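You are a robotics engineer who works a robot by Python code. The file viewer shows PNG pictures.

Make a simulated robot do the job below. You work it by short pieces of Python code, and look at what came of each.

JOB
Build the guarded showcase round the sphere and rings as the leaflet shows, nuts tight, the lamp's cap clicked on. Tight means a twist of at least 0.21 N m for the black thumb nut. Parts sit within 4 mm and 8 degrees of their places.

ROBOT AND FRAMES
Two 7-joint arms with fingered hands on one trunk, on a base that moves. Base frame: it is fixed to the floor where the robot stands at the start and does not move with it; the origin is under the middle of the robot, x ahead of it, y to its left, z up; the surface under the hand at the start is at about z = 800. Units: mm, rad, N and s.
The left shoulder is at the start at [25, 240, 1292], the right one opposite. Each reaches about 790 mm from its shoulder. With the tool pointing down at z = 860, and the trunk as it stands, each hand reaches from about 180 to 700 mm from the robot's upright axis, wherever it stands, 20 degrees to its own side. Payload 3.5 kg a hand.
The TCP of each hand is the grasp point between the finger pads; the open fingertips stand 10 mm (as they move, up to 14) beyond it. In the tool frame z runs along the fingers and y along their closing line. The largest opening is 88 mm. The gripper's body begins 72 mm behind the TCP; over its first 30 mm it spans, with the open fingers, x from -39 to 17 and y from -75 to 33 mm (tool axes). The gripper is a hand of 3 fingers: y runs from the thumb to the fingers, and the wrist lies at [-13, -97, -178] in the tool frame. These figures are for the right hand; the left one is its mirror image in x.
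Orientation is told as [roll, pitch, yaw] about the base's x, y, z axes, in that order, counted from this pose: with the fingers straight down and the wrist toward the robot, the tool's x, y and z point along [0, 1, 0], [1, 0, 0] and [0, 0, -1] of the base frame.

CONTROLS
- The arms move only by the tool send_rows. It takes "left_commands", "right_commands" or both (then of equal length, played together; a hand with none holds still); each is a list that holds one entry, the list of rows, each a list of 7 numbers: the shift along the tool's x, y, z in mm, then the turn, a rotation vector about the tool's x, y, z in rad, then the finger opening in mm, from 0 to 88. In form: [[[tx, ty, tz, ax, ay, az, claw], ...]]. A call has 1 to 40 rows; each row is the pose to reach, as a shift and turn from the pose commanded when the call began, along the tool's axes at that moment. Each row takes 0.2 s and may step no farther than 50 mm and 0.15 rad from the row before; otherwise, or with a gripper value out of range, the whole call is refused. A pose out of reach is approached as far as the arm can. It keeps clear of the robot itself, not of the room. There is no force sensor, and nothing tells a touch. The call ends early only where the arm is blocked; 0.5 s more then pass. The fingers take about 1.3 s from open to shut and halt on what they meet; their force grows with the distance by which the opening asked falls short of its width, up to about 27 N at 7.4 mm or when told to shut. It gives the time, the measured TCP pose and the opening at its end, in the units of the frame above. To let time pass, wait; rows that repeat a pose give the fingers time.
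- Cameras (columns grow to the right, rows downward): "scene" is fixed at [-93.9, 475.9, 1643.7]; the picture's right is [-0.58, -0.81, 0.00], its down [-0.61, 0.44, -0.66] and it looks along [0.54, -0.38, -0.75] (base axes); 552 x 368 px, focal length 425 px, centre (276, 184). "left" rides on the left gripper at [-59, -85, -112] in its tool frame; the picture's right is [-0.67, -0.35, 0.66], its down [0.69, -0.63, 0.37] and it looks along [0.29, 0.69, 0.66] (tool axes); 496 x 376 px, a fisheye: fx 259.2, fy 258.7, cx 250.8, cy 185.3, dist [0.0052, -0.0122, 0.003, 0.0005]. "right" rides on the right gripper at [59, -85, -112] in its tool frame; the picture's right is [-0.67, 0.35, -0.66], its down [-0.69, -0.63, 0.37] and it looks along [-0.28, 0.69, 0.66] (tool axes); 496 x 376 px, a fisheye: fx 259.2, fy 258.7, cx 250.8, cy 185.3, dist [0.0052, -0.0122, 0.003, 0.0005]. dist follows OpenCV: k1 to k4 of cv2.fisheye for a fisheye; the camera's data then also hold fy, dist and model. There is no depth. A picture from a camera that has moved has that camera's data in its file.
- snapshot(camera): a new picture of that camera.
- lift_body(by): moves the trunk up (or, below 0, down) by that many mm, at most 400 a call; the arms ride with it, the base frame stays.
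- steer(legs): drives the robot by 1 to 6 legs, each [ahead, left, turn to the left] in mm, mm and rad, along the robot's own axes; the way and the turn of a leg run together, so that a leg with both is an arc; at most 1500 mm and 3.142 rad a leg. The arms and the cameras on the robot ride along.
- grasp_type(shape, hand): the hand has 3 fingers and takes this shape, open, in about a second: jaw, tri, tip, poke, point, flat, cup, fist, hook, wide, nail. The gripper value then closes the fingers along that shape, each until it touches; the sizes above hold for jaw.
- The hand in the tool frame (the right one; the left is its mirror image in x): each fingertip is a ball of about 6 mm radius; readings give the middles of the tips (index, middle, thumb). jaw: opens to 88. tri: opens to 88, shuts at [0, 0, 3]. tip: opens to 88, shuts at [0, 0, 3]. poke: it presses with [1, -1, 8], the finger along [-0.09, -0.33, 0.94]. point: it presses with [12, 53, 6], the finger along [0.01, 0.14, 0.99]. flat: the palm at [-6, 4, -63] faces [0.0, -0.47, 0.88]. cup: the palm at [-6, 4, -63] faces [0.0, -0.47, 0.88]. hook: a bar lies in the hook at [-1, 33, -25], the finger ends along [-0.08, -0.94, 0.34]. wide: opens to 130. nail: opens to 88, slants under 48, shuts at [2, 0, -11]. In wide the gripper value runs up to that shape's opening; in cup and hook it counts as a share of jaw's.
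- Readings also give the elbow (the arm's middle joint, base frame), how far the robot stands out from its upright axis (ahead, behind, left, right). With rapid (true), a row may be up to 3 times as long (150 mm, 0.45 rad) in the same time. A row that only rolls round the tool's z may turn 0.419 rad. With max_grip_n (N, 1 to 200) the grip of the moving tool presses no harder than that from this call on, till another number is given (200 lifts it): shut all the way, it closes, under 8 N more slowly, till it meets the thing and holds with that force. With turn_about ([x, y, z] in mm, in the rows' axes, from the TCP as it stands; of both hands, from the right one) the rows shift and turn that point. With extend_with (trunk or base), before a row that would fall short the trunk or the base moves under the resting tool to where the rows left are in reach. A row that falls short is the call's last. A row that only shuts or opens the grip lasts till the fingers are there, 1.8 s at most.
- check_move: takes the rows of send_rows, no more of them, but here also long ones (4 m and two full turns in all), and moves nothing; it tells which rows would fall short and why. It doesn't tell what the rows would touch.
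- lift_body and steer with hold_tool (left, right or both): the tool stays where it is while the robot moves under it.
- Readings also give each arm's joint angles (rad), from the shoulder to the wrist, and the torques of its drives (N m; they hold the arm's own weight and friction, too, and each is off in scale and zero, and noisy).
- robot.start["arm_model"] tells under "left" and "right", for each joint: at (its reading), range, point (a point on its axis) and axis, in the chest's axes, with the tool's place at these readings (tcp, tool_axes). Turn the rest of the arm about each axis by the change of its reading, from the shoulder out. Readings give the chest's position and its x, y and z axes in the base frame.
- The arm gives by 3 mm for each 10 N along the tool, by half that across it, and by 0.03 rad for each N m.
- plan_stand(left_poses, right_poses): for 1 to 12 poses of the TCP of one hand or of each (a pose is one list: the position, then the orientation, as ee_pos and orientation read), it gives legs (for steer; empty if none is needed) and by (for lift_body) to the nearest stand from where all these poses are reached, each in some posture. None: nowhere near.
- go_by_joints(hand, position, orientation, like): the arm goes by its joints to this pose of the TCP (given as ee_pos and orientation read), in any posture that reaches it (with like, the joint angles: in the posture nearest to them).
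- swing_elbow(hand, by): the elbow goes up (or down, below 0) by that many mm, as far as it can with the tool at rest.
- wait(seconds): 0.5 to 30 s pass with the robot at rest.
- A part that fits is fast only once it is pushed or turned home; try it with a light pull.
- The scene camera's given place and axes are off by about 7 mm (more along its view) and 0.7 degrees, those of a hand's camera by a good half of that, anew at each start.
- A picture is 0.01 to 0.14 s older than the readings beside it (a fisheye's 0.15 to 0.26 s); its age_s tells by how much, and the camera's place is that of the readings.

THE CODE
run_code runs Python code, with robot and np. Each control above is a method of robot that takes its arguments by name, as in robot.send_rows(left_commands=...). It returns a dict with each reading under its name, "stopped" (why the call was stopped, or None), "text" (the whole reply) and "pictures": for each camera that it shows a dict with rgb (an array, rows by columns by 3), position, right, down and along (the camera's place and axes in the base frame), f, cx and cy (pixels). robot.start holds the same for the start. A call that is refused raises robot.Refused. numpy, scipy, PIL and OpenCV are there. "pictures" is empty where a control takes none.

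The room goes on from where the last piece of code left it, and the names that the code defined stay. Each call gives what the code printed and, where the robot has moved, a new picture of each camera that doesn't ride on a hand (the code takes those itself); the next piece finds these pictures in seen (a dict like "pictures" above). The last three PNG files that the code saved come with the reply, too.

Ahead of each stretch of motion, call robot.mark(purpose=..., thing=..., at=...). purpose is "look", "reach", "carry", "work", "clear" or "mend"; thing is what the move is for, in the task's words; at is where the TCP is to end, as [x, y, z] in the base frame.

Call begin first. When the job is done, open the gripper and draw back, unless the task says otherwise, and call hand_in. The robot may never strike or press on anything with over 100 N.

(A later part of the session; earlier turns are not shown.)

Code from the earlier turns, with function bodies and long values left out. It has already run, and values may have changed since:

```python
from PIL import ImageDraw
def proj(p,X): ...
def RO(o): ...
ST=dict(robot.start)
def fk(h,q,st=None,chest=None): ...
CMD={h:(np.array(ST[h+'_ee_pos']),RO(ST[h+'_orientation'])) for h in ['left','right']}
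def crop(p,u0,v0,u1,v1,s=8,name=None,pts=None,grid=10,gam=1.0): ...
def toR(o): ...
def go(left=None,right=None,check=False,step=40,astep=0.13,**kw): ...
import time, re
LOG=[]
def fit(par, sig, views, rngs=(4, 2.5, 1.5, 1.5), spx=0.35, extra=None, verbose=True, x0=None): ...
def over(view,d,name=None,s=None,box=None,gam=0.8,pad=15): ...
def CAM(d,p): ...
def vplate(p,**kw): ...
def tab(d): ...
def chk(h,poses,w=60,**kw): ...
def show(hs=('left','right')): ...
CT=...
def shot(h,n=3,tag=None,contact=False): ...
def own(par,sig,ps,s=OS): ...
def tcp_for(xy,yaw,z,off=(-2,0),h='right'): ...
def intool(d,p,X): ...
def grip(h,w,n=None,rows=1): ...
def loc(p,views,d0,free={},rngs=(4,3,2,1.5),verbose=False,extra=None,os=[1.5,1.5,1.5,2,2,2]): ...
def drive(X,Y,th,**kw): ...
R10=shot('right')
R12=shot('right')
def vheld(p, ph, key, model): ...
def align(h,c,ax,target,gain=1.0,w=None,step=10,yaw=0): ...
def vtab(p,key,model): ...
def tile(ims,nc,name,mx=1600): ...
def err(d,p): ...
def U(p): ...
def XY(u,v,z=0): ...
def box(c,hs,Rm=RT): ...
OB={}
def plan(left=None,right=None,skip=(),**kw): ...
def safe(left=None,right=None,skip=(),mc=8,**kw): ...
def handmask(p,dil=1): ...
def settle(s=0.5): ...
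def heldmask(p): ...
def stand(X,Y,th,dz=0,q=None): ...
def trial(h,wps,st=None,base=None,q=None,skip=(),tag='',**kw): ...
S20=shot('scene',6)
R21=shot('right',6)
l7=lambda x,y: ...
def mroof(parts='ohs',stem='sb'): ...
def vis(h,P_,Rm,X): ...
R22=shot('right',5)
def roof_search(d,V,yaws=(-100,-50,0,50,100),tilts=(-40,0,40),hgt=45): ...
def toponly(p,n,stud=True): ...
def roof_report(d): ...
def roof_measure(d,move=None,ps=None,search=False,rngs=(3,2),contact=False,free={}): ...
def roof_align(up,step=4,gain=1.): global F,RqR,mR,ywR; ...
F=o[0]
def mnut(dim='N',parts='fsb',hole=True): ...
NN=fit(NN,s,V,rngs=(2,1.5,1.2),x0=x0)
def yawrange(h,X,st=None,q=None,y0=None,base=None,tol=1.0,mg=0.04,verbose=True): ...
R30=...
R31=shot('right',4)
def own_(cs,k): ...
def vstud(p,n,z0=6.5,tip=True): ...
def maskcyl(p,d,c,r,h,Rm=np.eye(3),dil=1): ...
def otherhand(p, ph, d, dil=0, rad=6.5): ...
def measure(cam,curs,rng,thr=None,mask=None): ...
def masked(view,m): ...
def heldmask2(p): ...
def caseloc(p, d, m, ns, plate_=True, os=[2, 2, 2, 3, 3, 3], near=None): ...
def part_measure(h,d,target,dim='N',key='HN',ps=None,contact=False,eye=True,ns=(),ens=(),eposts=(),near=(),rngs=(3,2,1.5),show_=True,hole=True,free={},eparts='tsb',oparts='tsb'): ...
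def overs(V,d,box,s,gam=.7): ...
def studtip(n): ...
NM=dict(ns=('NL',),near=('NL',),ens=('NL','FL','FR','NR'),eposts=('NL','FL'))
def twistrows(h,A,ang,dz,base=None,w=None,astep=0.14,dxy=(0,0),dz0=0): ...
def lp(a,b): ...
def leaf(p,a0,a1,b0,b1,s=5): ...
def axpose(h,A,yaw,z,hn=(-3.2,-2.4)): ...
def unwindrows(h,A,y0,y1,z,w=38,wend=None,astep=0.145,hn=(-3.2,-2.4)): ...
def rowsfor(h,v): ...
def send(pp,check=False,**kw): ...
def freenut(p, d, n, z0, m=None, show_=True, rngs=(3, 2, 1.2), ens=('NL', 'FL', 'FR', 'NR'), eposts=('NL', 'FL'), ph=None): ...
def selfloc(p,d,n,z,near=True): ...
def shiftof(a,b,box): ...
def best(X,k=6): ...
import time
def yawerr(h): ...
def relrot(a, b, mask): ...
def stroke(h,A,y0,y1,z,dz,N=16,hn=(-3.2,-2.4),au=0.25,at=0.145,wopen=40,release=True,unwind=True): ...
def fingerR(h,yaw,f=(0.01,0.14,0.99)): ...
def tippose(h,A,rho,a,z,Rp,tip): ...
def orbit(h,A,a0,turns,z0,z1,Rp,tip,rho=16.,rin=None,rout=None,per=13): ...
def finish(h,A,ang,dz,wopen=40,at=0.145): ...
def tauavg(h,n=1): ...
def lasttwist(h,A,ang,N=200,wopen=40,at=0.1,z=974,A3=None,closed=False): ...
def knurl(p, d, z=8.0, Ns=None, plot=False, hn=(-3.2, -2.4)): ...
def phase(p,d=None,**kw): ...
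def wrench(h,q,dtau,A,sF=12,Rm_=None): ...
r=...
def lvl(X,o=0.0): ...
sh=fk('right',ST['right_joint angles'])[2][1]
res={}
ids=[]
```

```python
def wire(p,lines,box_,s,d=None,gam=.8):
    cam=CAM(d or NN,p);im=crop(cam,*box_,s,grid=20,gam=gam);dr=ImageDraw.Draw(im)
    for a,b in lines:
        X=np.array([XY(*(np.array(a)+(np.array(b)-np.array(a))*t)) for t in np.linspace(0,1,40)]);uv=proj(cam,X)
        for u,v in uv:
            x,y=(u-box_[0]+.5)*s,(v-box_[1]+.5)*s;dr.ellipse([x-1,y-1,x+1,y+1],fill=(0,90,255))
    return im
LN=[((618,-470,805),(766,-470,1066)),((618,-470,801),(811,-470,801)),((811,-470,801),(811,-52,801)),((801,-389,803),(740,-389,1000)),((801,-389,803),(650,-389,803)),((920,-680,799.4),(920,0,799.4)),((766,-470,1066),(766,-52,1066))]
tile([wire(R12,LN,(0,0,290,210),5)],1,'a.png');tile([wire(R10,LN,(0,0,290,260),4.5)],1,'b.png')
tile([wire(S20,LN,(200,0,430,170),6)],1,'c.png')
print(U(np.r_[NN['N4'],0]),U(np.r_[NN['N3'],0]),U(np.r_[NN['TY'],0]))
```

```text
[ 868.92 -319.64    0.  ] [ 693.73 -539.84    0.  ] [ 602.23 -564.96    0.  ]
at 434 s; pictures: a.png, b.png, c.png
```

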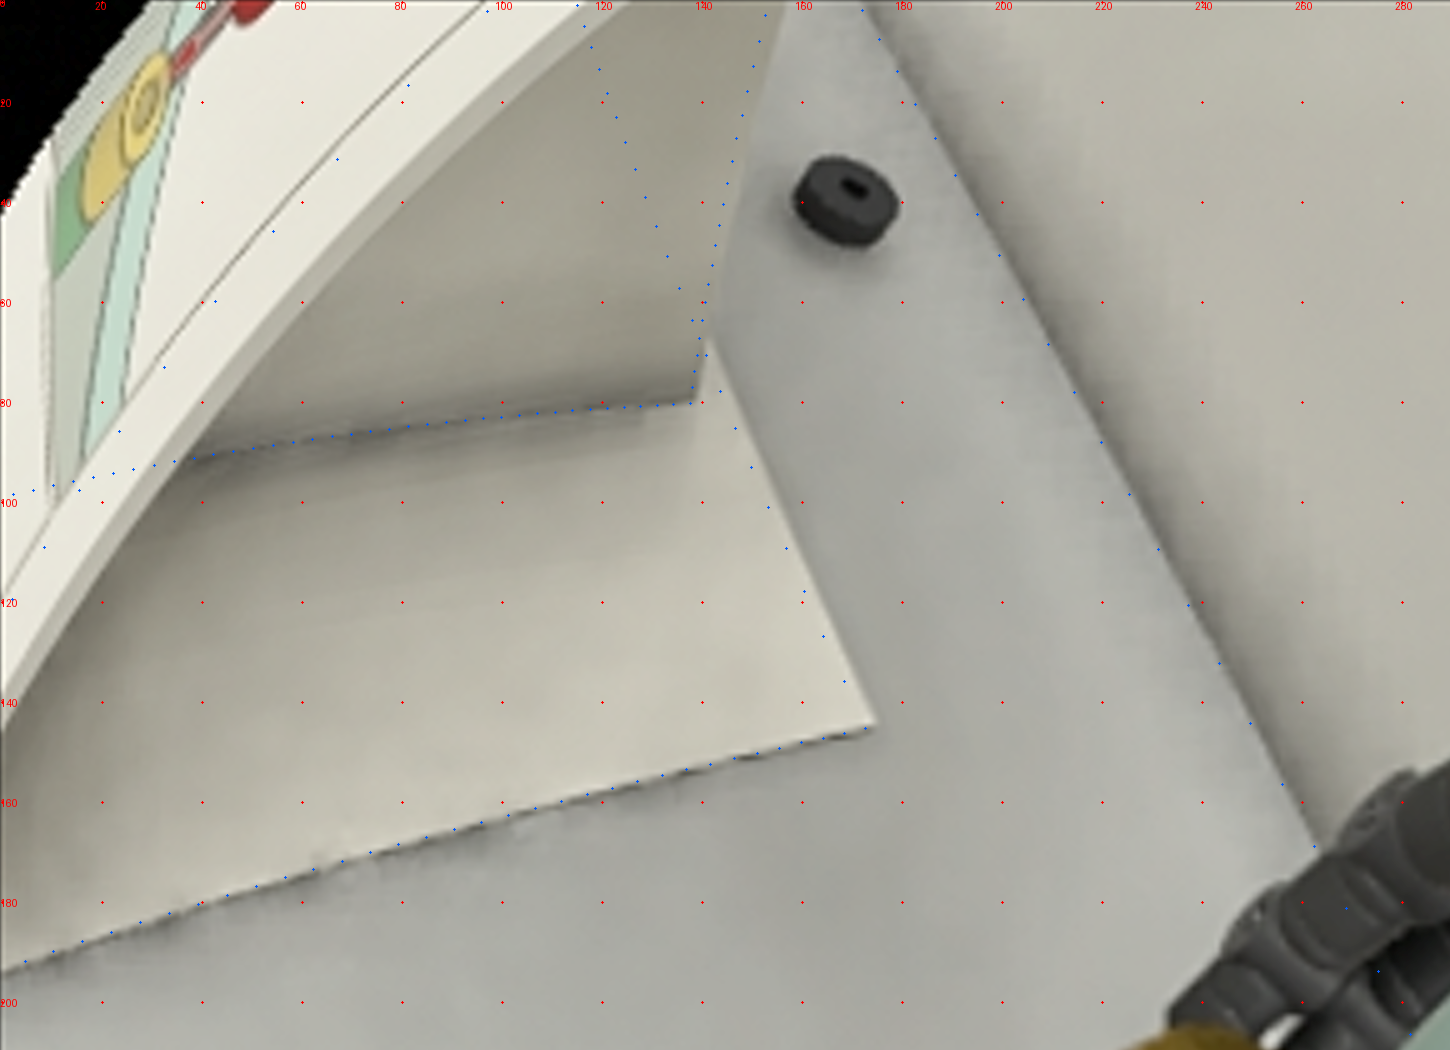

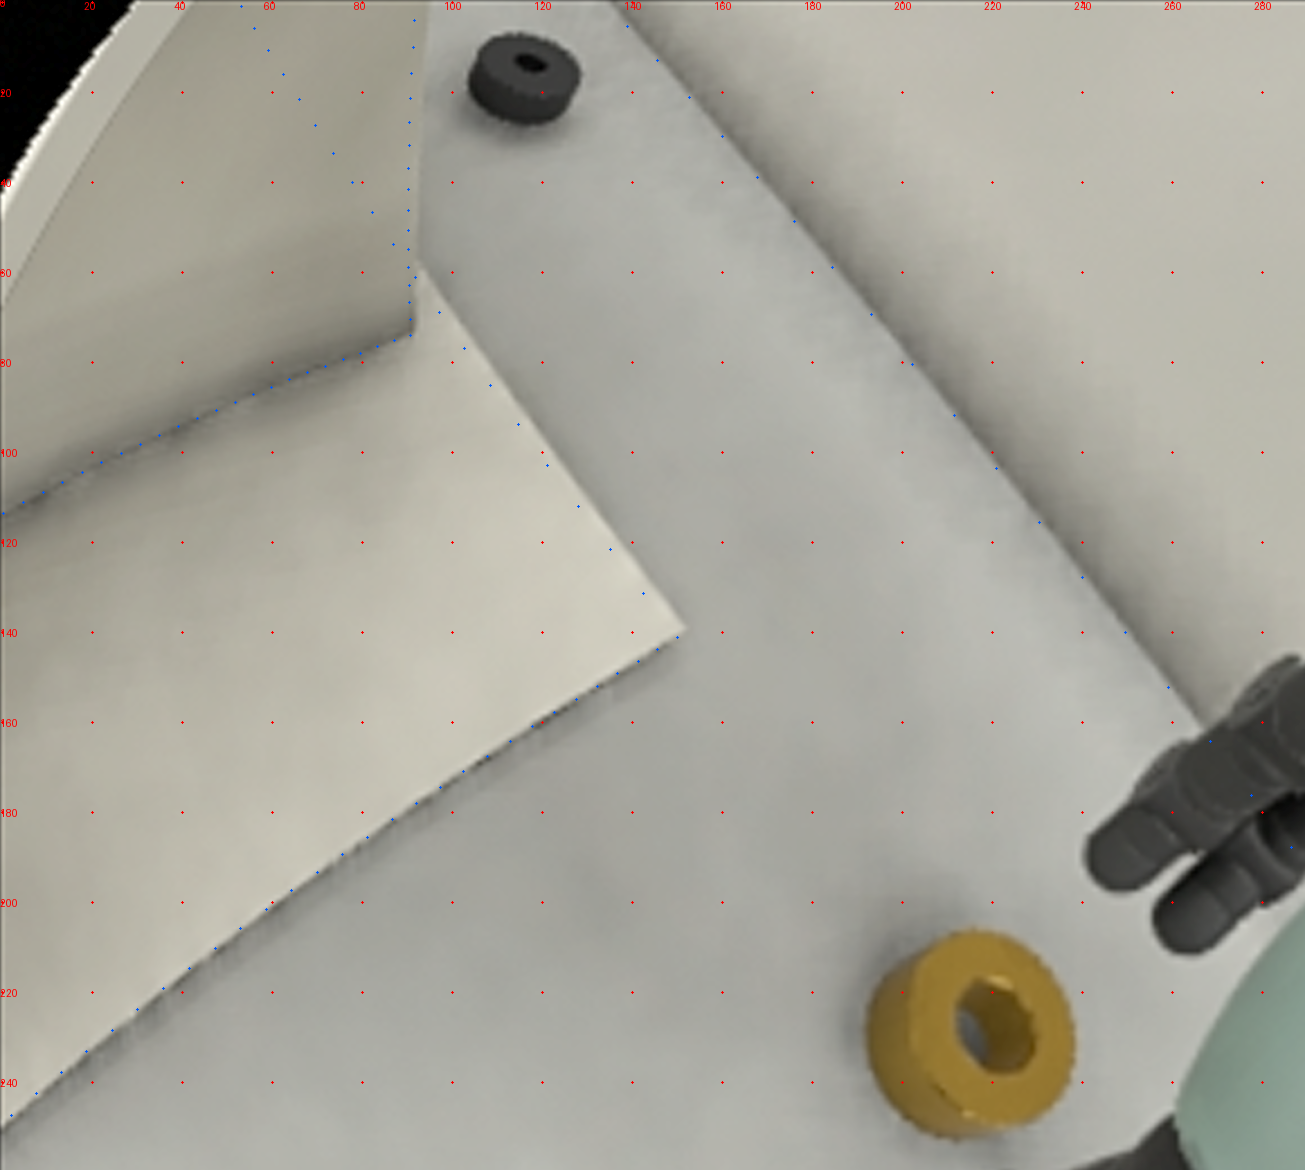

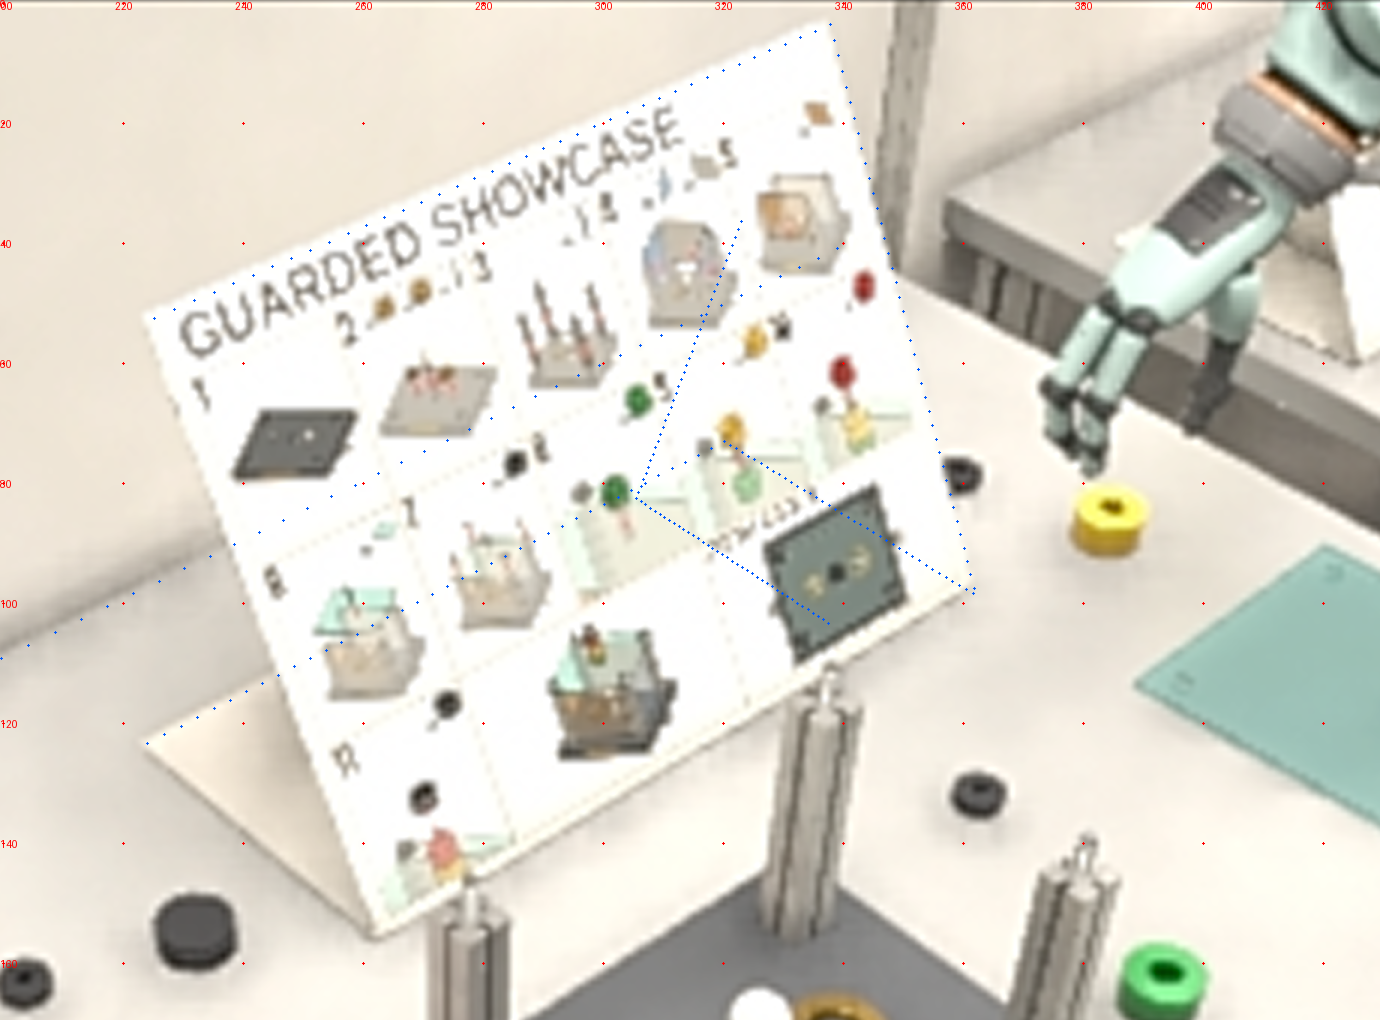

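```python
def vnut(p,key,parts='tsb',hole=True):
    def v(d):
        cam=CAM(d,p);return cam,mnut('N',parts,hole)(d,cam,np.r_[d[key],tab(d)+d['N_b']],np.eye(3))
    return v
NN['N_b']=2.0;pN=LOG[281];pL=LOG[278];handmask(pN);handmask(pL);handmask(R30);handmask(R31)
vp=lambda p:vplate(p,pegs='',centre=False,holes=())
d=dict(NN)
for p in (pN,pL,R30,R31):d=loc(p,[vp(p)],d,rngs=(5,3,1.5))
d['N2']=np.array([531.,-291.])
V=[vnut(R10,'N3','t'),vnut(R12,'N3','t'),vnut(R22,'N3'),vnut(R21,'N2','fsb'),vnut(R22,'N2'),vnut(R30,'N2'),vnut(R10,'N4'),vnut(R12,'N4'),vnut(pN,'N1','fsb'),vnut(pL,'N1','fsb'),
   vtab(R21,'TG',mnut('T','tsb')),vtab(R30,'TG',mnut('T','tsb')),vtab(R22,'TY',mnut('T','tsb')),vtab(pL,'TR',mnut('T','tsb')),vtab(pN,'TR',mnut('T','tsb')),vtab(pN,'CP',mnut('C','fsb',False))]+[vp(p) for p in(R21,R30,pN,pL)]
x0=dict(d);s=dict(N1=3,N2=3,N3=3,N4=3,N_r=1,N_h=1,N_i=1,N_b=2,TG=3,TY=3,TR=3,CP=3,T_r=2,T_h=3,T_i=1);own(d,s,[R10,R12,R21,R22,R30,pN,pL],[1,1,1,3,3,3])
d=fit(d,s,V,rngs=(3,2,1.5,1.2),x0=x0)
tile([over(v,d,pad=5,s=7) for v in V[:16]],4,'a.png');N2d=d
```

```text
n/med px [(41, 0.24), (44, 0.25), (70, 0.11), (55, 0.09), (70, 0.11), (56, 0.17), (70, 0.14), (70, 0.12), (54, 0.14), (58, 0.16), (70, 0.15), (37, 0.31), (72, 0.13), (72, 0.09), (70, 0.13), (42, 0.09), (40, 0.08), (23, 0.06), (41, 0.07), (35, 0.05)]
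  N1 [689.15 161.45] ± [0.53 0.3 ]
  N2 [ 529.16 -292.94] ± [0.28 0.25]
  N3 [ 738.96 -473.31] ± [0.63 0.51]
  N4 [ 891.11 -241.47] ± [1.02 0.93]
  N_r 13.67 ± 0.039
  N_h 8.78 ± 0.11
  N_i 4.34 ± 0.044
  N_b 3.97 ± 0.41
  TG [ 379.87 -265.78] ± [0.23 0.18]
  TY [ 654.97 -507.24] ± [0.63 0.47]
  TR [529.45 167.48] ± [0.24 0.18]
  CP [673.65  78.99] ± [0.58 0.3 ]
  T_r 19.42 ± 0.047
  T_h 21.36 ± 0.15
  T_i 8.51 ± 0.06
  o20 [-0.45 -1.07 -0.91  2.92 -1.93 -1.01] ± [0.65 0.57 0.52 2.11 2.51 2.1 ]
  o22 [ 0.73  0.15 -1.25  0.78 -1.35  0.39] ± [0.66 0.59 0.61 2.14 2.48 2.1 ]
  o189 [-0.11 -1.   -0.38  1.1  -0.74  1.21] ± [0.68 0.31 0.47 1.04 1.63 1.28]
  o245 [-0.07 -0.21  0.19 -1.34 -0.98  1.61] ± [0.58 0.74 0.69 1.86 1.82 1.88]
  o259 [ 0.34 -0.01 -0.1  -0.73  0.05 -2.03] ± [0.47 0.35 0.34 1.66 1.63 1.44]
  o281 [-0.72  0.06 -0.27  0.93  0.11  1.21] ± [0.41 0.56 0.51 1.77 1.5  0.92]
  o278 [-0.2   0.88  0.46  3.82 -0.91  0.12] ± [0.61 0.56 0.56 1.8  1.41 1.19]
at 434 s; pictures: a.png
```

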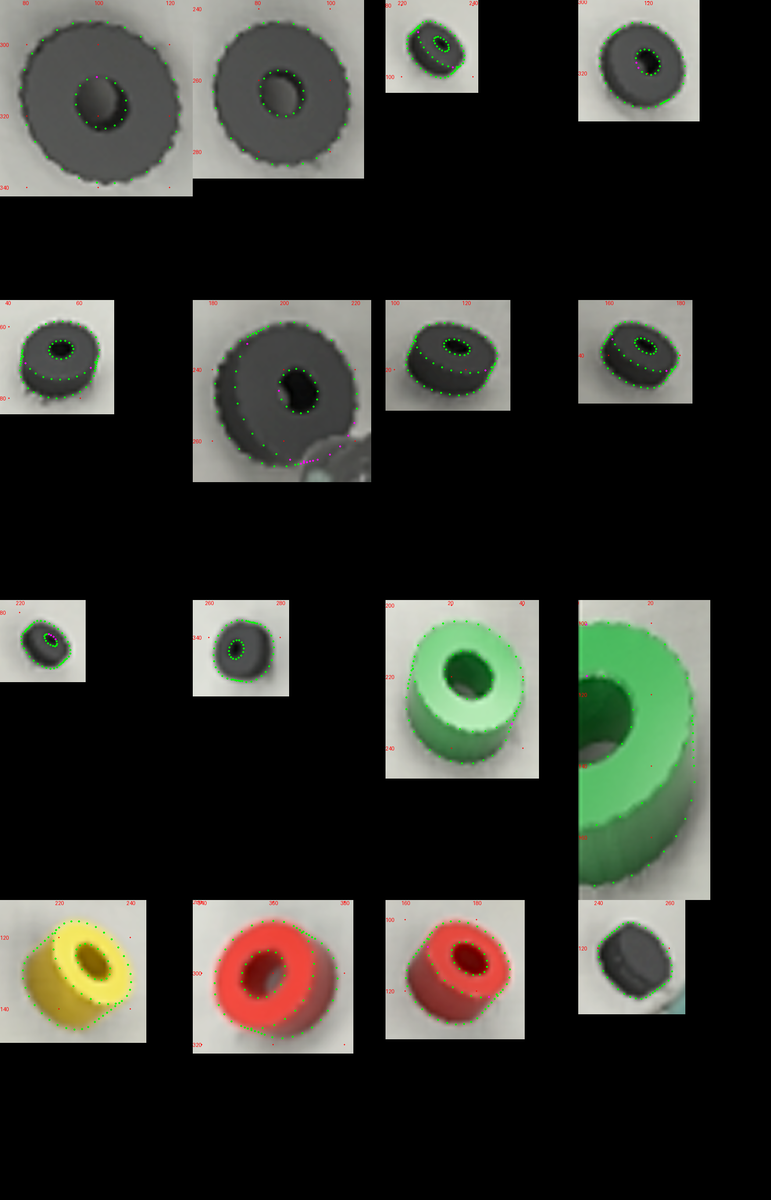

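```python
for k in ('N1','N3','N4','N_r','N_h','N_i','N_b','TG','TY','TR','CP','T_r','T_h','T_i'):NN[k]=N2d[k]
NN['HN']=np.array([-3.,-2.2,7.2]);NN['HN_a']=np.zeros(2)
for a,b in((261,262),(263,264),(265,266)):
    part_measure('right',NN,studtip('NL'),ps=[LOG[a],LOG[b]],show_=False,**NM)
    part_measure('right',NN,studtip('NL'),ps=[LOG[a]],show_=False,**NM)
q={h:np.array(ST[h+'_joint angles']) for h in('left','right')}
SC=stand(17.5,-50.3,-0.35,0,q);print([fk(h,q[h],SC)[2][1] for h in q])
```

```text
err [-0.94 -0.78 -0.29] in tool [-2.99 -2.08  7.28] [ 9. 38.] | bottom - target [ 0.03 -1.11  8.95] tilt [-12.  34.] {}
err [-0.94 -0.79 -0.28] in tool [-2.42 -2.99  6.22] [23. 47.] | bottom - target [ 0.91 -1.72 10.03] tilt [-26.  43.] {}
err [-0.59 -0.62 -0.73] in tool [-3.07 -2.02  7.31] [14. 35.] | bottom - target [0.18 0.11 1.83] tilt [ 5. 11.] {}
err [-0.55 -0.59 -0.77] in tool [-2.68 -2.6   6.66] [18. 46.] | bottom - target [ 0.8  -0.29  2.43] tilt [ 1. 22.] {}
err [-0.34 -0.88 -0.53] in tool [-3.07 -1.97  7.39] [10. 28.] | bottom - target [ 0.08 -0.35 -4.04] tilt [8. 3.] {}
err [-0.3  -0.85 -0.57] in tool [-2.7  -2.61  6.68] [14. 38.] | bottom - target [ 0.76 -0.73 -3.4 ] tilt [ 4. 13.] {}
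[array([ 130.21,  161.85, 1297.93]), array([ -32.74, -285.1 , 1298.21])]
at 434 s; pictures: none, as the robot has not moved
```

```python
pts=np.array([F['TFL']+[0,0,z] for z in(8,20,32)]+[F['TFL']+[a,b,25] for a in(-14,14) for b in(-14,14)]+[NN['RF']+[0,0,0],F['TNL']+[0,0,15],F['TFR']+[0,0,15]])
out=[]
for x in range(470,600,20):
  for y in range(-240,-120,20):
    for yaw in (0.6,0.8,1.0,1.2,1.4):
      for pit in (-0.42,-0.2,0):
        P_=np.array([x,y,1030.]);Rm=RO([0,pit,yaw]);wr=P_+Rm@[-13,-97,-178]
        if np.linalg.norm(wr-[-33,-285,1298])>560:continue
        v,uv=vis('right',P_,Rm,pts);cam=P_+Rm@CT['right'][0];e=(F['TFL']-cam)[:2];dd=np.linalg.norm(e);e/=dd;off=np.cross(e,(NN['RF']-cam)[:2])
        if v[:7].min()>22 and abs(off)>32 and np.hypot(uv[1,0]-251,uv[1,1]-185)<200:out.append((round(dd),x,y,yaw,pit,round(off),v[[1,7,8,9]].round().tolist(),uv[1].round().tolist()))
for o in sorted(out)[:14]:print(o)
```

```text
Traceback (most recent call last):
  File "code248", line 10, in <module>
    if v[:7].min()>22 and abs(off)>32 and np.hypot(uv[1,0]-251,uv[1,1]-185)<200:out.append((round(dd),x,y,yaw,pit,round(off),v[[1,7,8,9]].round().tolist(),uv[1].round().tolist()))
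                                                                                                                  ~~~~~^^^^^
TypeError: type numpy.ndarray doesn't define __round__ method
at 434 s; pictures: none, as the robot has not moved
```

```python
out=[]
for x in range(470,600,20):
  for y in range(-240,-120,20):
    for yaw in (0.6,0.8,1.0,1.2,1.4):
      for pit in (-0.42,-0.2,0):
        P_=np.array([x,y,1030.]);Rm=RO([0,pit,yaw]);wr=P_+Rm@[-13,-97,-178]
        if np.linalg.norm(wr-[-33,-285,1298])>560:continue
        v,uv=vis('right',P_,Rm,pts);cam=P_+Rm@CT['right'][0];e=(F['TFL']-cam)[:2];dd=np.linalg.norm(e);e/=dd;g=(NN['RF']-cam)[:2];off=float(e[0]*g[1]-e[1]*g[0])
        if v[:7].min()>22 and abs(off)>32 and np.hypot(uv[1,0]-251,uv[1,1]-185)<200:out.append((round(float(dd)),x,y,yaw,pit,round(off),v[[1,7,8,9]].round().tolist(),uv[1].round().tolist()))
for o in sorted(out)[:14]:print(o)
```

```text
(223, 530, -140, 0.8, 0, 34, [39.0, 44.0, -1.0, 42.0], [131.0, 42.0])
(238, 550, -140, 1.0, 0, 48, [38.0, 50.0, 0.0, 73.0], [149.0, 42.0])
(241, 530, -140, 1.0, 0, 39, [46.0, 72.0, 6.0, 46.0], [166.0, 49.0])
(255, 570, -140, 1.0, -0.2, 53, [49.0, 16.0, 0.0, 88.0], [117.0, 53.0])
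(257, 550, -140, 1.0, -0.2, 44, [58.0, 37.0, 0.0, 77.0], [132.0, 61.0])
(258, 530, -140, 1.2, 0, 45, [58.0, 98.0, 7.0, 48.0], [198.0, 61.0])
(260, 530, -140, 1.0, -0.2, 36, [66.0, 59.0, 3.0, 49.0], [148.0, 69.0])
(261, 510, -140, 1.2, 0, 36, [67.0, 109.0, 14.0, 22.0], [212.0, 71.0])
(265, 510, -160, 1.0, 0, 32, [43.0, 98.0, 7.0, 38.0], [184.0, 47.0])
(271, 570, -140, 1.0, -0.42, 50, [69.0, 2.0, -1.0, 81.0], [98.0, 72.0])
(273, 550, -140, 1.0, -0.42, 41, [78.0, 23.0, 0.0, 81.0], [113.0, 82.0])
(274, 510, -140, 1.4, 0, 43, [73.0, 107.0, 20.0, 24.0], [239.0, 88.0])
(275, 550, -140, 1.2, -0.2, 51, [69.0, 68.0, 15.0, 80.0], [164.0, 73.0])
(275, 570, -160, 1.0, -0.2, 54, [41.0, 26.0, 0.0, 90.0], [120.0, 45.0])
at 434 s; pictures: none, as the robot has not moved
```

```python
p0,Rq=CMD['right']
wps=[(p0+[0,0,30],Rq,44,25),([338,30,1062],1.1,44)]
ok,m=plan(right=wps)
assert ok and m>8
robot.mark(purpose='clear',thing='black thumb nut',at=[338,30,1062])
go(right=wps)
yL=-0.25;tL=tcp_for(NN['N1'],yL,809.6,off=(-2.5,-2),h='left')
robot.mark(purpose='reach',thing='black thumb nut',at=list(map(float,tL)))
drive(17.5,-50.3,-0.35,hold_tool='left');show()
EY2=(np.array([530,-145,1030.]),RO([0,-0.2,1.05]))
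wl=[([610,180,985],-0.8,44),(tL+[-4,0,100],yL,44),(tL+[0,0,42],yL,44,30)];wr=[([440,-140,1060],0.9,44),(EY2[0],EY2[1],44)]
ok,m=plan(left=wl,right=wr)
```

```text
7 rows: every row is in reach
  right elbow z min 1133 end [ 335.05 -343.39 1189.76] q [ 1.11  0.52 -1.13  2.13  1.29 -1.51  1.13] | clear {}
t 435.8
right cmd [ 338.   30. 1062.] [0.  0.  1.1] read-cmd [-1.   0.7 -0.5] [-1.  3.  2.] fk-cmd [-2.67 -0.33  0.48] w 44.4 
   elb [337.4, -342.8, 1187.7] q [1.105, 0.513, -1.121, 2.143, 1.293, -1.534, 1.145] tau [10.29, 2.35, 5.25, 1.39, -0.2, 0.2, 0.05]
leg [ 0.07  0.21 -0.4 ] stopped None |  [19.4, -48.3, -0.35] [405.0, 265.0, 606.0, 370.0] [-4.9, -40.0, 1288.3]
left cmd [ 497.61  194.99 1024.36] [    2.6  -284.1 -1473.1] mrad; minus reading [-1.09 -2.31  0.56 -0.04 -0.53 -1.99] rms 0.18
right cmd [ 342.99 -102.93 1062.42] [  0.9   1.  698.4] mrad; minus reading [-0.01  0.47  1.12 -0.2  -1.45  0.42] rms 0.15
t 439.4
left cmd [ 497.61  194.99 1024.36] [ 0.   -0.28 -1.47] read-cmd [ 1.09  2.31 -0.56] [0. 1. 2.] fk-cmd [-0.68  3.23  2.22] w 43.5 
   elb [247.5, 438.7, 1282.8] q [0.105, 1.6, -0.489, 1.693, 2.882, -0.998, -1.325] tau [9.23, 9.22, 5.51, -0.69, 0.45, 0.02, -0.19]
right cmd [ 342.99 -102.93 1062.42] [0.  0.  0.7] read-cmd [ 0.01 -0.47 -1.12] [ 0.  1. -0.] fk-cmd [-2.88  1.57  1.28] w 44.4 
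   elb [196.3, -446.1, 1186.6] q [1.108, 0.515, -1.117, 2.142, 1.302, -1.534, 1.145] tau [10.55, 2.34, 5.16, 1.9, -0.22, 0.1, 0.13]
13 rows: every row is in reach
  left elbow z min 1177 end [ 374.1   294.62 1177.47] q [ 0.81  0.96 -1.23  1.    1.19 -0.51  0.73] | clear {}
  right elbow z min 1169 end [ 217.27 -388.62 1168.91] q [ 1.09  0.29 -0.86  1.16  1.76 -1.13 -0.34] | clear {}
at 439 s; pictures: scene
```

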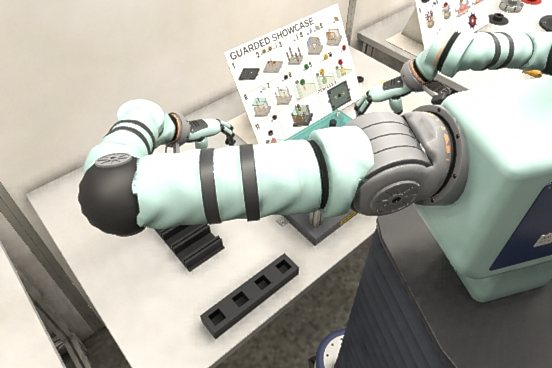

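```python
assert ok and m>8
go(left=wl,right=wr);settle()
def tablenut(h,key,d,extra=(),free={},show_=True):
    p=shot(h,4);handmask(p);V=[vnut(p,key)]+[f(p) for f in extra]
    d=loc(p,V,d,free={key:3,**free},rngs=(6,4,2.5,1.5),os=[1,1,1,2,2,2]);t=intool(d,p,np.r_[d[key],tab(d)])
    print('err',err(d,p),key,d[key],'table point in tool',t)
    if show_:tile([overs(V,d,(0,0,496,376),2),over(V[0],d,s=10)],2,'a.png')
    return d,t,p
d,t,L40=tablenut('left','N1',NN,extra=[lambda p:vtab(p,'CP',mnut('C','fsb',False))],free=dict(CP=.7))
```

```text
t 443.2
left cmd [690.47 158.53 851.6 ] [ 0.    0.   -0.25] read-cmd [ 0.23 -0.13  0.3 ] [-2.  1.  0.] fk-cmd [-1.17  0.42  1.03] w 43.5 
   elb [366.6, 297.9, 1168.6] q [0.747, 0.958, -1.079, 1.031, 1.157, -0.579, 0.696] tau [17.62, 7.23, 4.62, -0.08, 0.24, 0.38, -0.25]
right cmd [ 530. -145. 1030.] [ 0.   -0.2   1.05] read-cmd [1.5 1.3 0.3] [-2.  0.  3.] fk-cmd [-0.61  2.43  2.27] w 44.4 
   elb [217.8, -393.9, 1170.1] q [1.1, 0.302, -0.864, 1.182, 1.749, -1.129, -0.312] tau [13.11, 3.56, 4.57, 3.15, 0.1, 0.43, 0.12]
err [ 1.59  1.21 -0.09] N1 [689.35 161.08] table point in tool [ 0.68 -2.99 52.19]
at 444 s; pictures: scene, a.png
```

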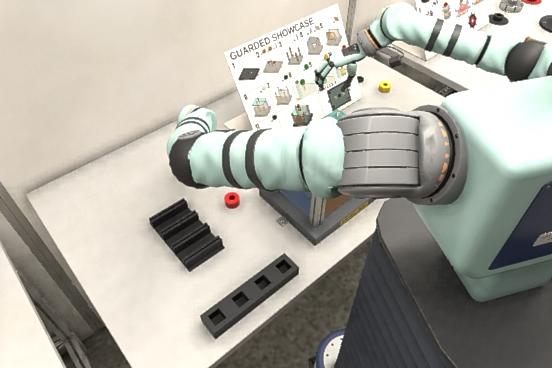

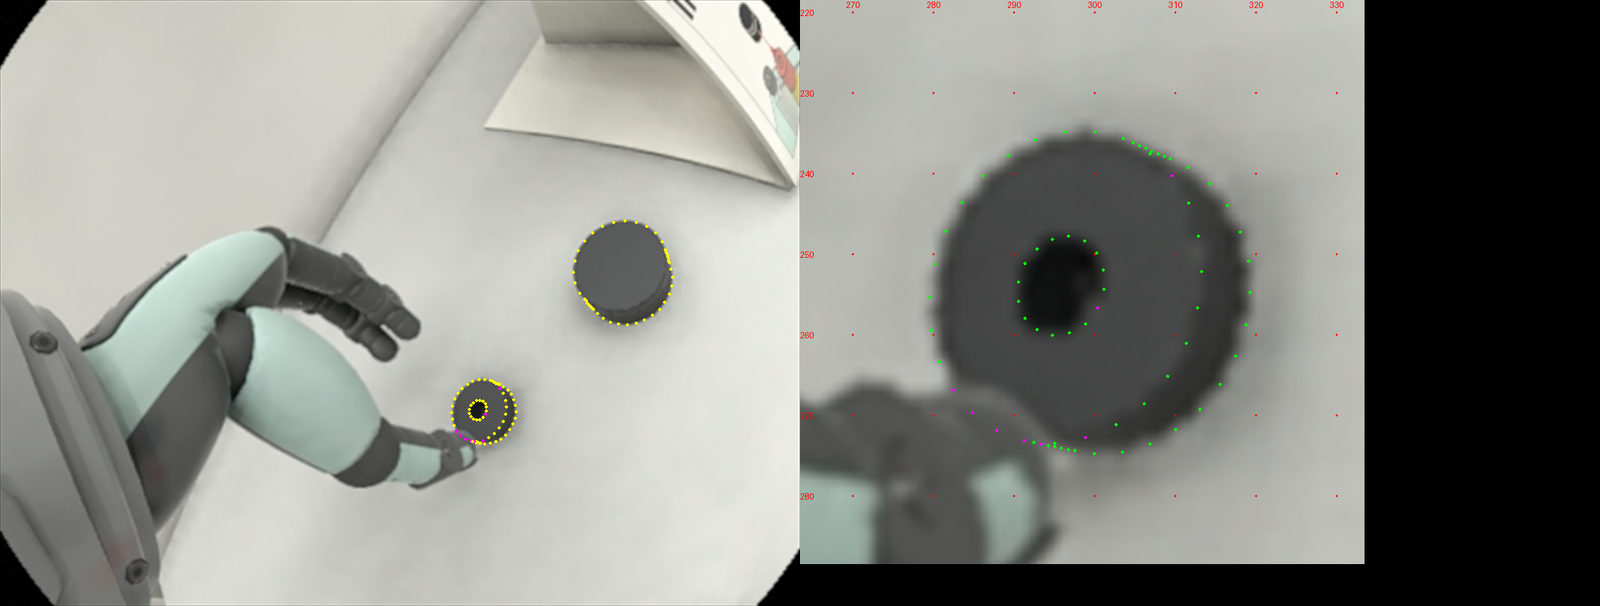

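```python
p0,Rq=CMD['left'];tt=p0+Rq@[t[0]-2.2,t[1]+2,t[2]-10.3]
go(left=[(tt+[0,0,8],Rq,40,20),(tt,Rq,39,6)])
grip('left',0,8);time.sleep(.3)
pq=shot('left',3);heldmask(pq)
d=dict(NN);d['HN']=np.array([2.2,-2,6.5]);d['HN_a']=np.zeros(2)
d=fit(d,dict(HN=[2,2,1],HN_a=30),[vheld(pq,pq,'HN',mnut(parts='tsb'))],rngs=(4,2.5,1.5))
over(vheld(pq,pq,'HN',mnut(parts='tsb')),d,'a.png',s=10)
p0,Rq=CMD['left'];yS=0.2
tS=F['TFL']+[0,0,19.8+9.5]-toR(yS)@d['HN']
wps=[(p0+[0,0,16],Rq,0,8),(p0+[-6,0,110],Rq,0),([610,125,1000],-0.05,0),(tS+[20,10,28],yS,0),(tS+[0,0,12],yS,0,20),(tS,yS,0,12)]
ok,m=plan(left=wps,skip=('table',))
qe,_=trial('left',wps+[(tS-[0,0,15],yS,0)]+[(tS-[0,0,15],y,0) for y in(-0.6,-1.4,-2.0)],skip=('table',))
```

```text
t 445.0
left cmd [689.13 157.3  809.71] [ 0.    0.   -0.25] read-cmd [ 1.17 -0.1  -0.01] [-2.  1. -2.] fk-cmd [-0.69  1.16  2.16] w 39.5 
   elb [368.4, 274.8, 1143.2] q [0.737, 0.843, -1.094, 0.843, 1.194, -0.475, 0.553] tau [17.87, 6.09, 3.93, 0.03, 0.2, 0.38, -0.24]
grip left 24.1 [[-5.1, 14.9, 3.8], [8.2, 17.4, 2.2], [0.8, -18.2, 1.7]]
n/med px [(40, 0.19)]
  HN [ 3.75 -1.76  7.23] ± [0.28 0.46 0.54]
  HN_a [-0.45  4.5 ] ± [14.33 11.97]
14 rows: every row is in reach
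  left elbow z min 1142 end [ 367.1   331.91 1209.92] q [ 0.81  1.13 -1.09  2.25  1.22 -2.01  2.48] | clear {}
 32 rows; max err 0.5 at 12 sw 302 559 margins [1.89 1.13 1.2  0.25 0.46 0.84 0.52] maxstep 0.32
  left elbow z min 1142 end [ 366.92  348.54 1259.39] q [ 0.95  1.28 -1.23  1.72  2.4  -1.11 -1.01] | clear {'stem': (37, 'cam', 13)}
at 446 s; pictures: scene, a.png
```

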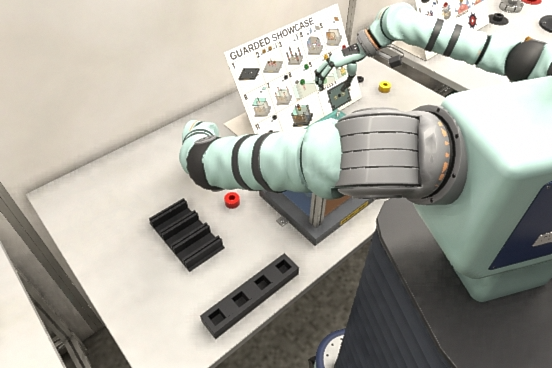

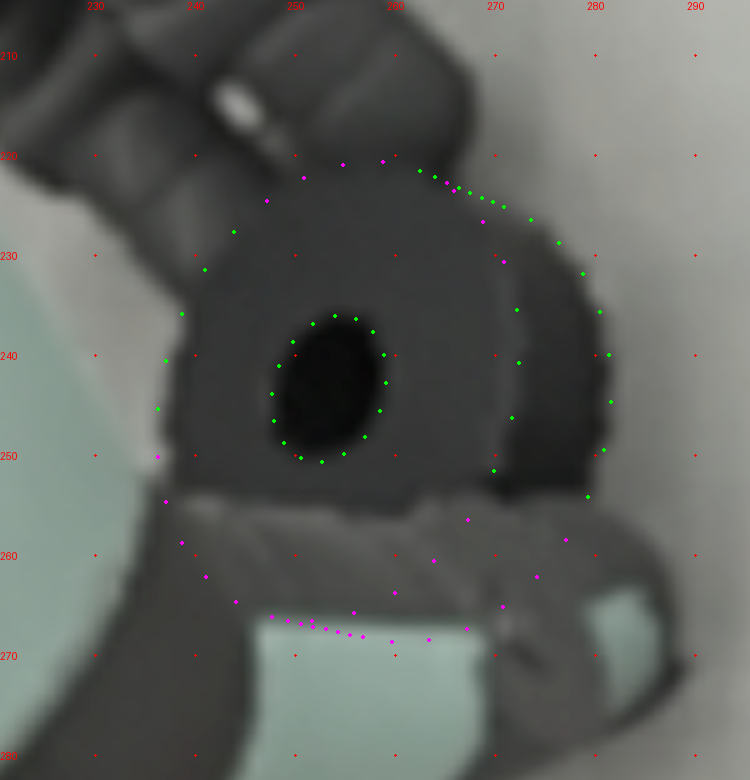

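```python
yS=-0.1;tS=F['TFL']+[0,0,19.8+9.5]-toR(yS)@d['HN']
wps=[(p0+[0,0,16],Rq,0,8),(p0+[-6,0,110],Rq,0),([610,125,1000],-0.17,0),(tS+[20,10,28],yS,0),(tS+[0,0,12],yS,0,20),(tS,yS,0,12)]
robot.mark(purpose='carry',thing='black thumb nut',at=list(map(float,tS-[0,0,15])))
safe(left=wps,skip=('table',));settle()
NM=dict(ns=('FL',),near=('FL',),ens=('FL','FR'),eposts=())
d,c,Rq=part_measure('left',d,studtip('FL'),**NM)
```

```text
14 rows: every row is in reach
  left elbow z min 1142 end [ 350.85  357.32 1220.44] q [ 0.74  1.23 -1.05  2.28  1.04 -1.67  2.05] | clear {}
t 449.6
left cmd [480.35  53.56 995.83] [ 0.   0.  -0.1] read-cmd [-1.05  0.24  0.37] [ 1. -2.  0.] fk-cmd [-2.68  0.67  1.49] w 20.0 
   elb [349.3, 358.6, 1222.4] q [0.731, 1.225, -1.038, 2.29, 1.037, -1.679, 2.054] tau [12.25, 5.35, 5.06, 1.21, -0.14, 0.03, -0.24]
err [ 0.24 -0.79  0.61] in tool [ 5.22 -0.62  7.52] [-11. -43.] | bottom - target [1.49 0.63 9.86] tilt [-5. 37.] {}
at 450 s; pictures: scene, b.png, a.png
```

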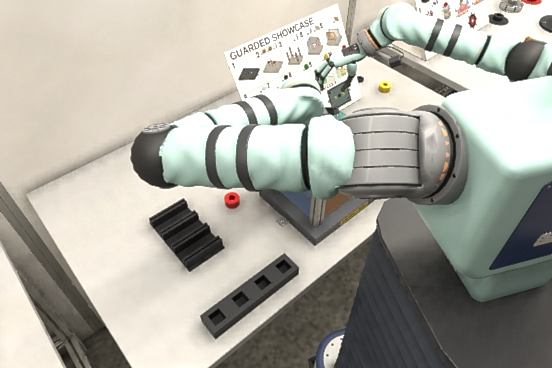

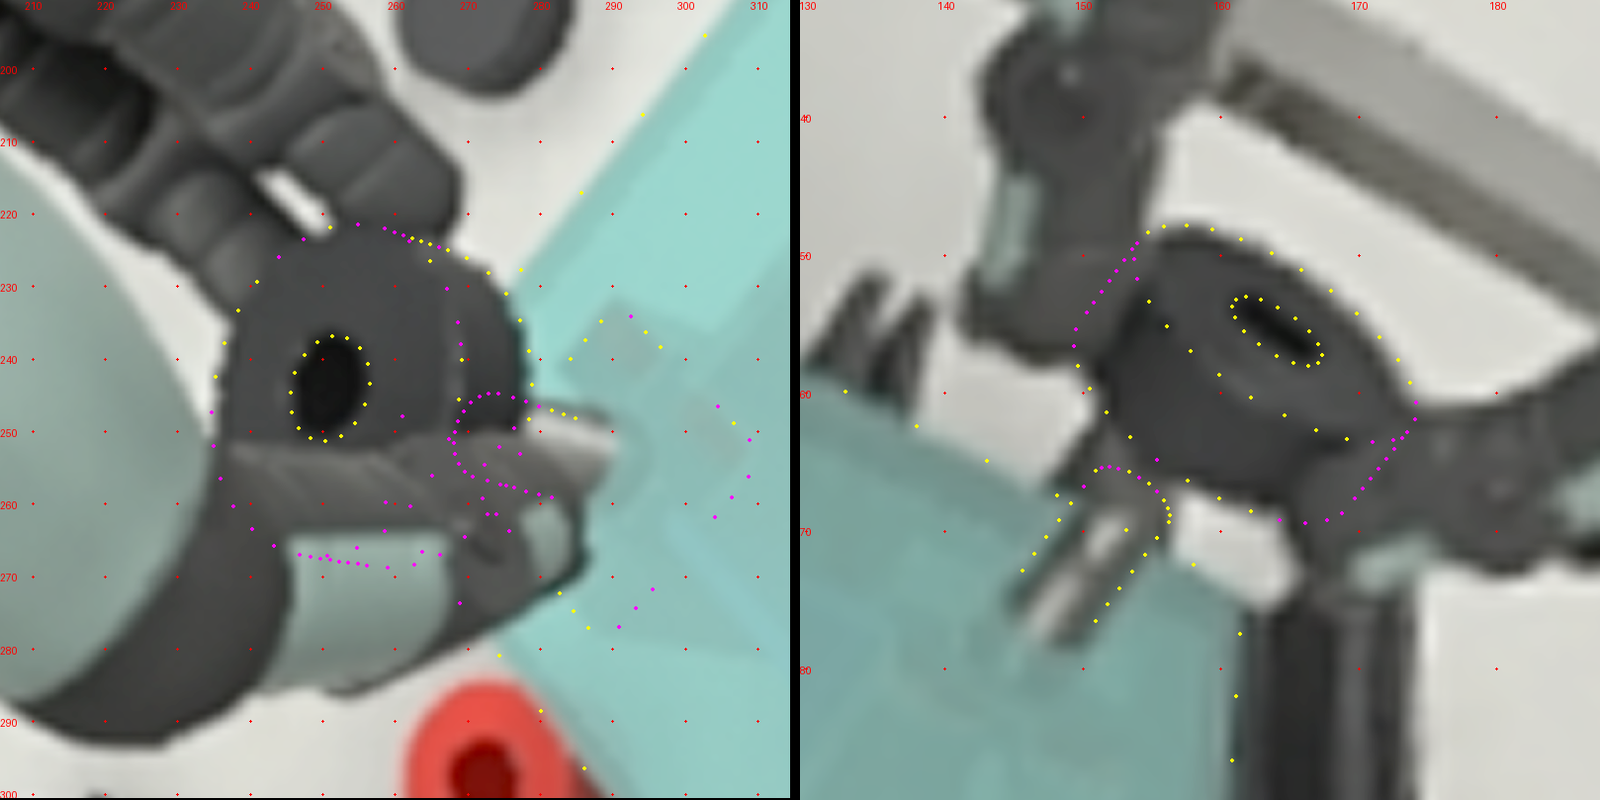

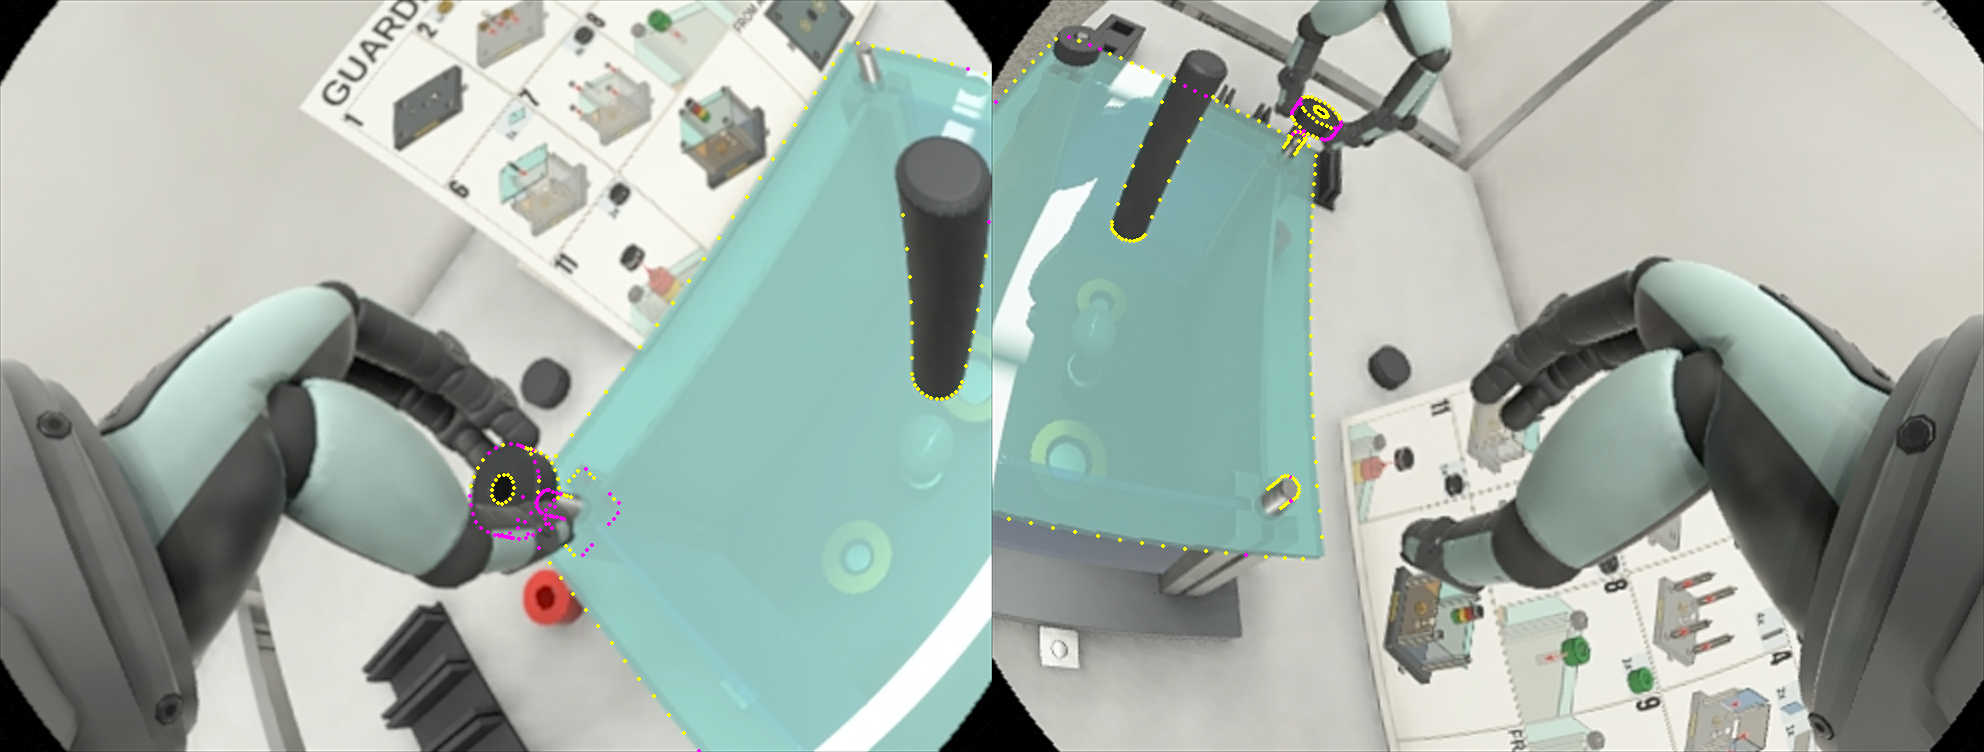

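```python
tg=studtip('FL')(d)
go(left=[align('left',c,Rq[:,2],tg+[0,0,6.3],gain=0.6,step=5)]);settle()
d,c,Rq=part_measure('left',d,studtip('FL'),**NM)
```

```text
t 450.6
left cmd [478.87  52.78 992.17] [ 0.02  0.01 -0.1 ] read-cmd [ 0.53 -0.48  1.93] [-1.  1.  1.] fk-cmd [-2.79  0.41  1.93] w 20.0 
   elb [352.3, 350.8, 1220.4] q [0.757, 1.215, -1.07, 2.285, 1.051, -1.703, 2.07] tau [13.87, 4.76, 4.79, 1.71, -0.08, -0.16, -0.2]
err [-0.24 -1.03  1.38] in tool [ 5.2  -0.6   7.42] [ -2. -45.] | bottom - target [-0.48 -0.27  7.16] tilt [ 9. 21.] {}
at 451 s; pictures: scene, b.png, a.png
```

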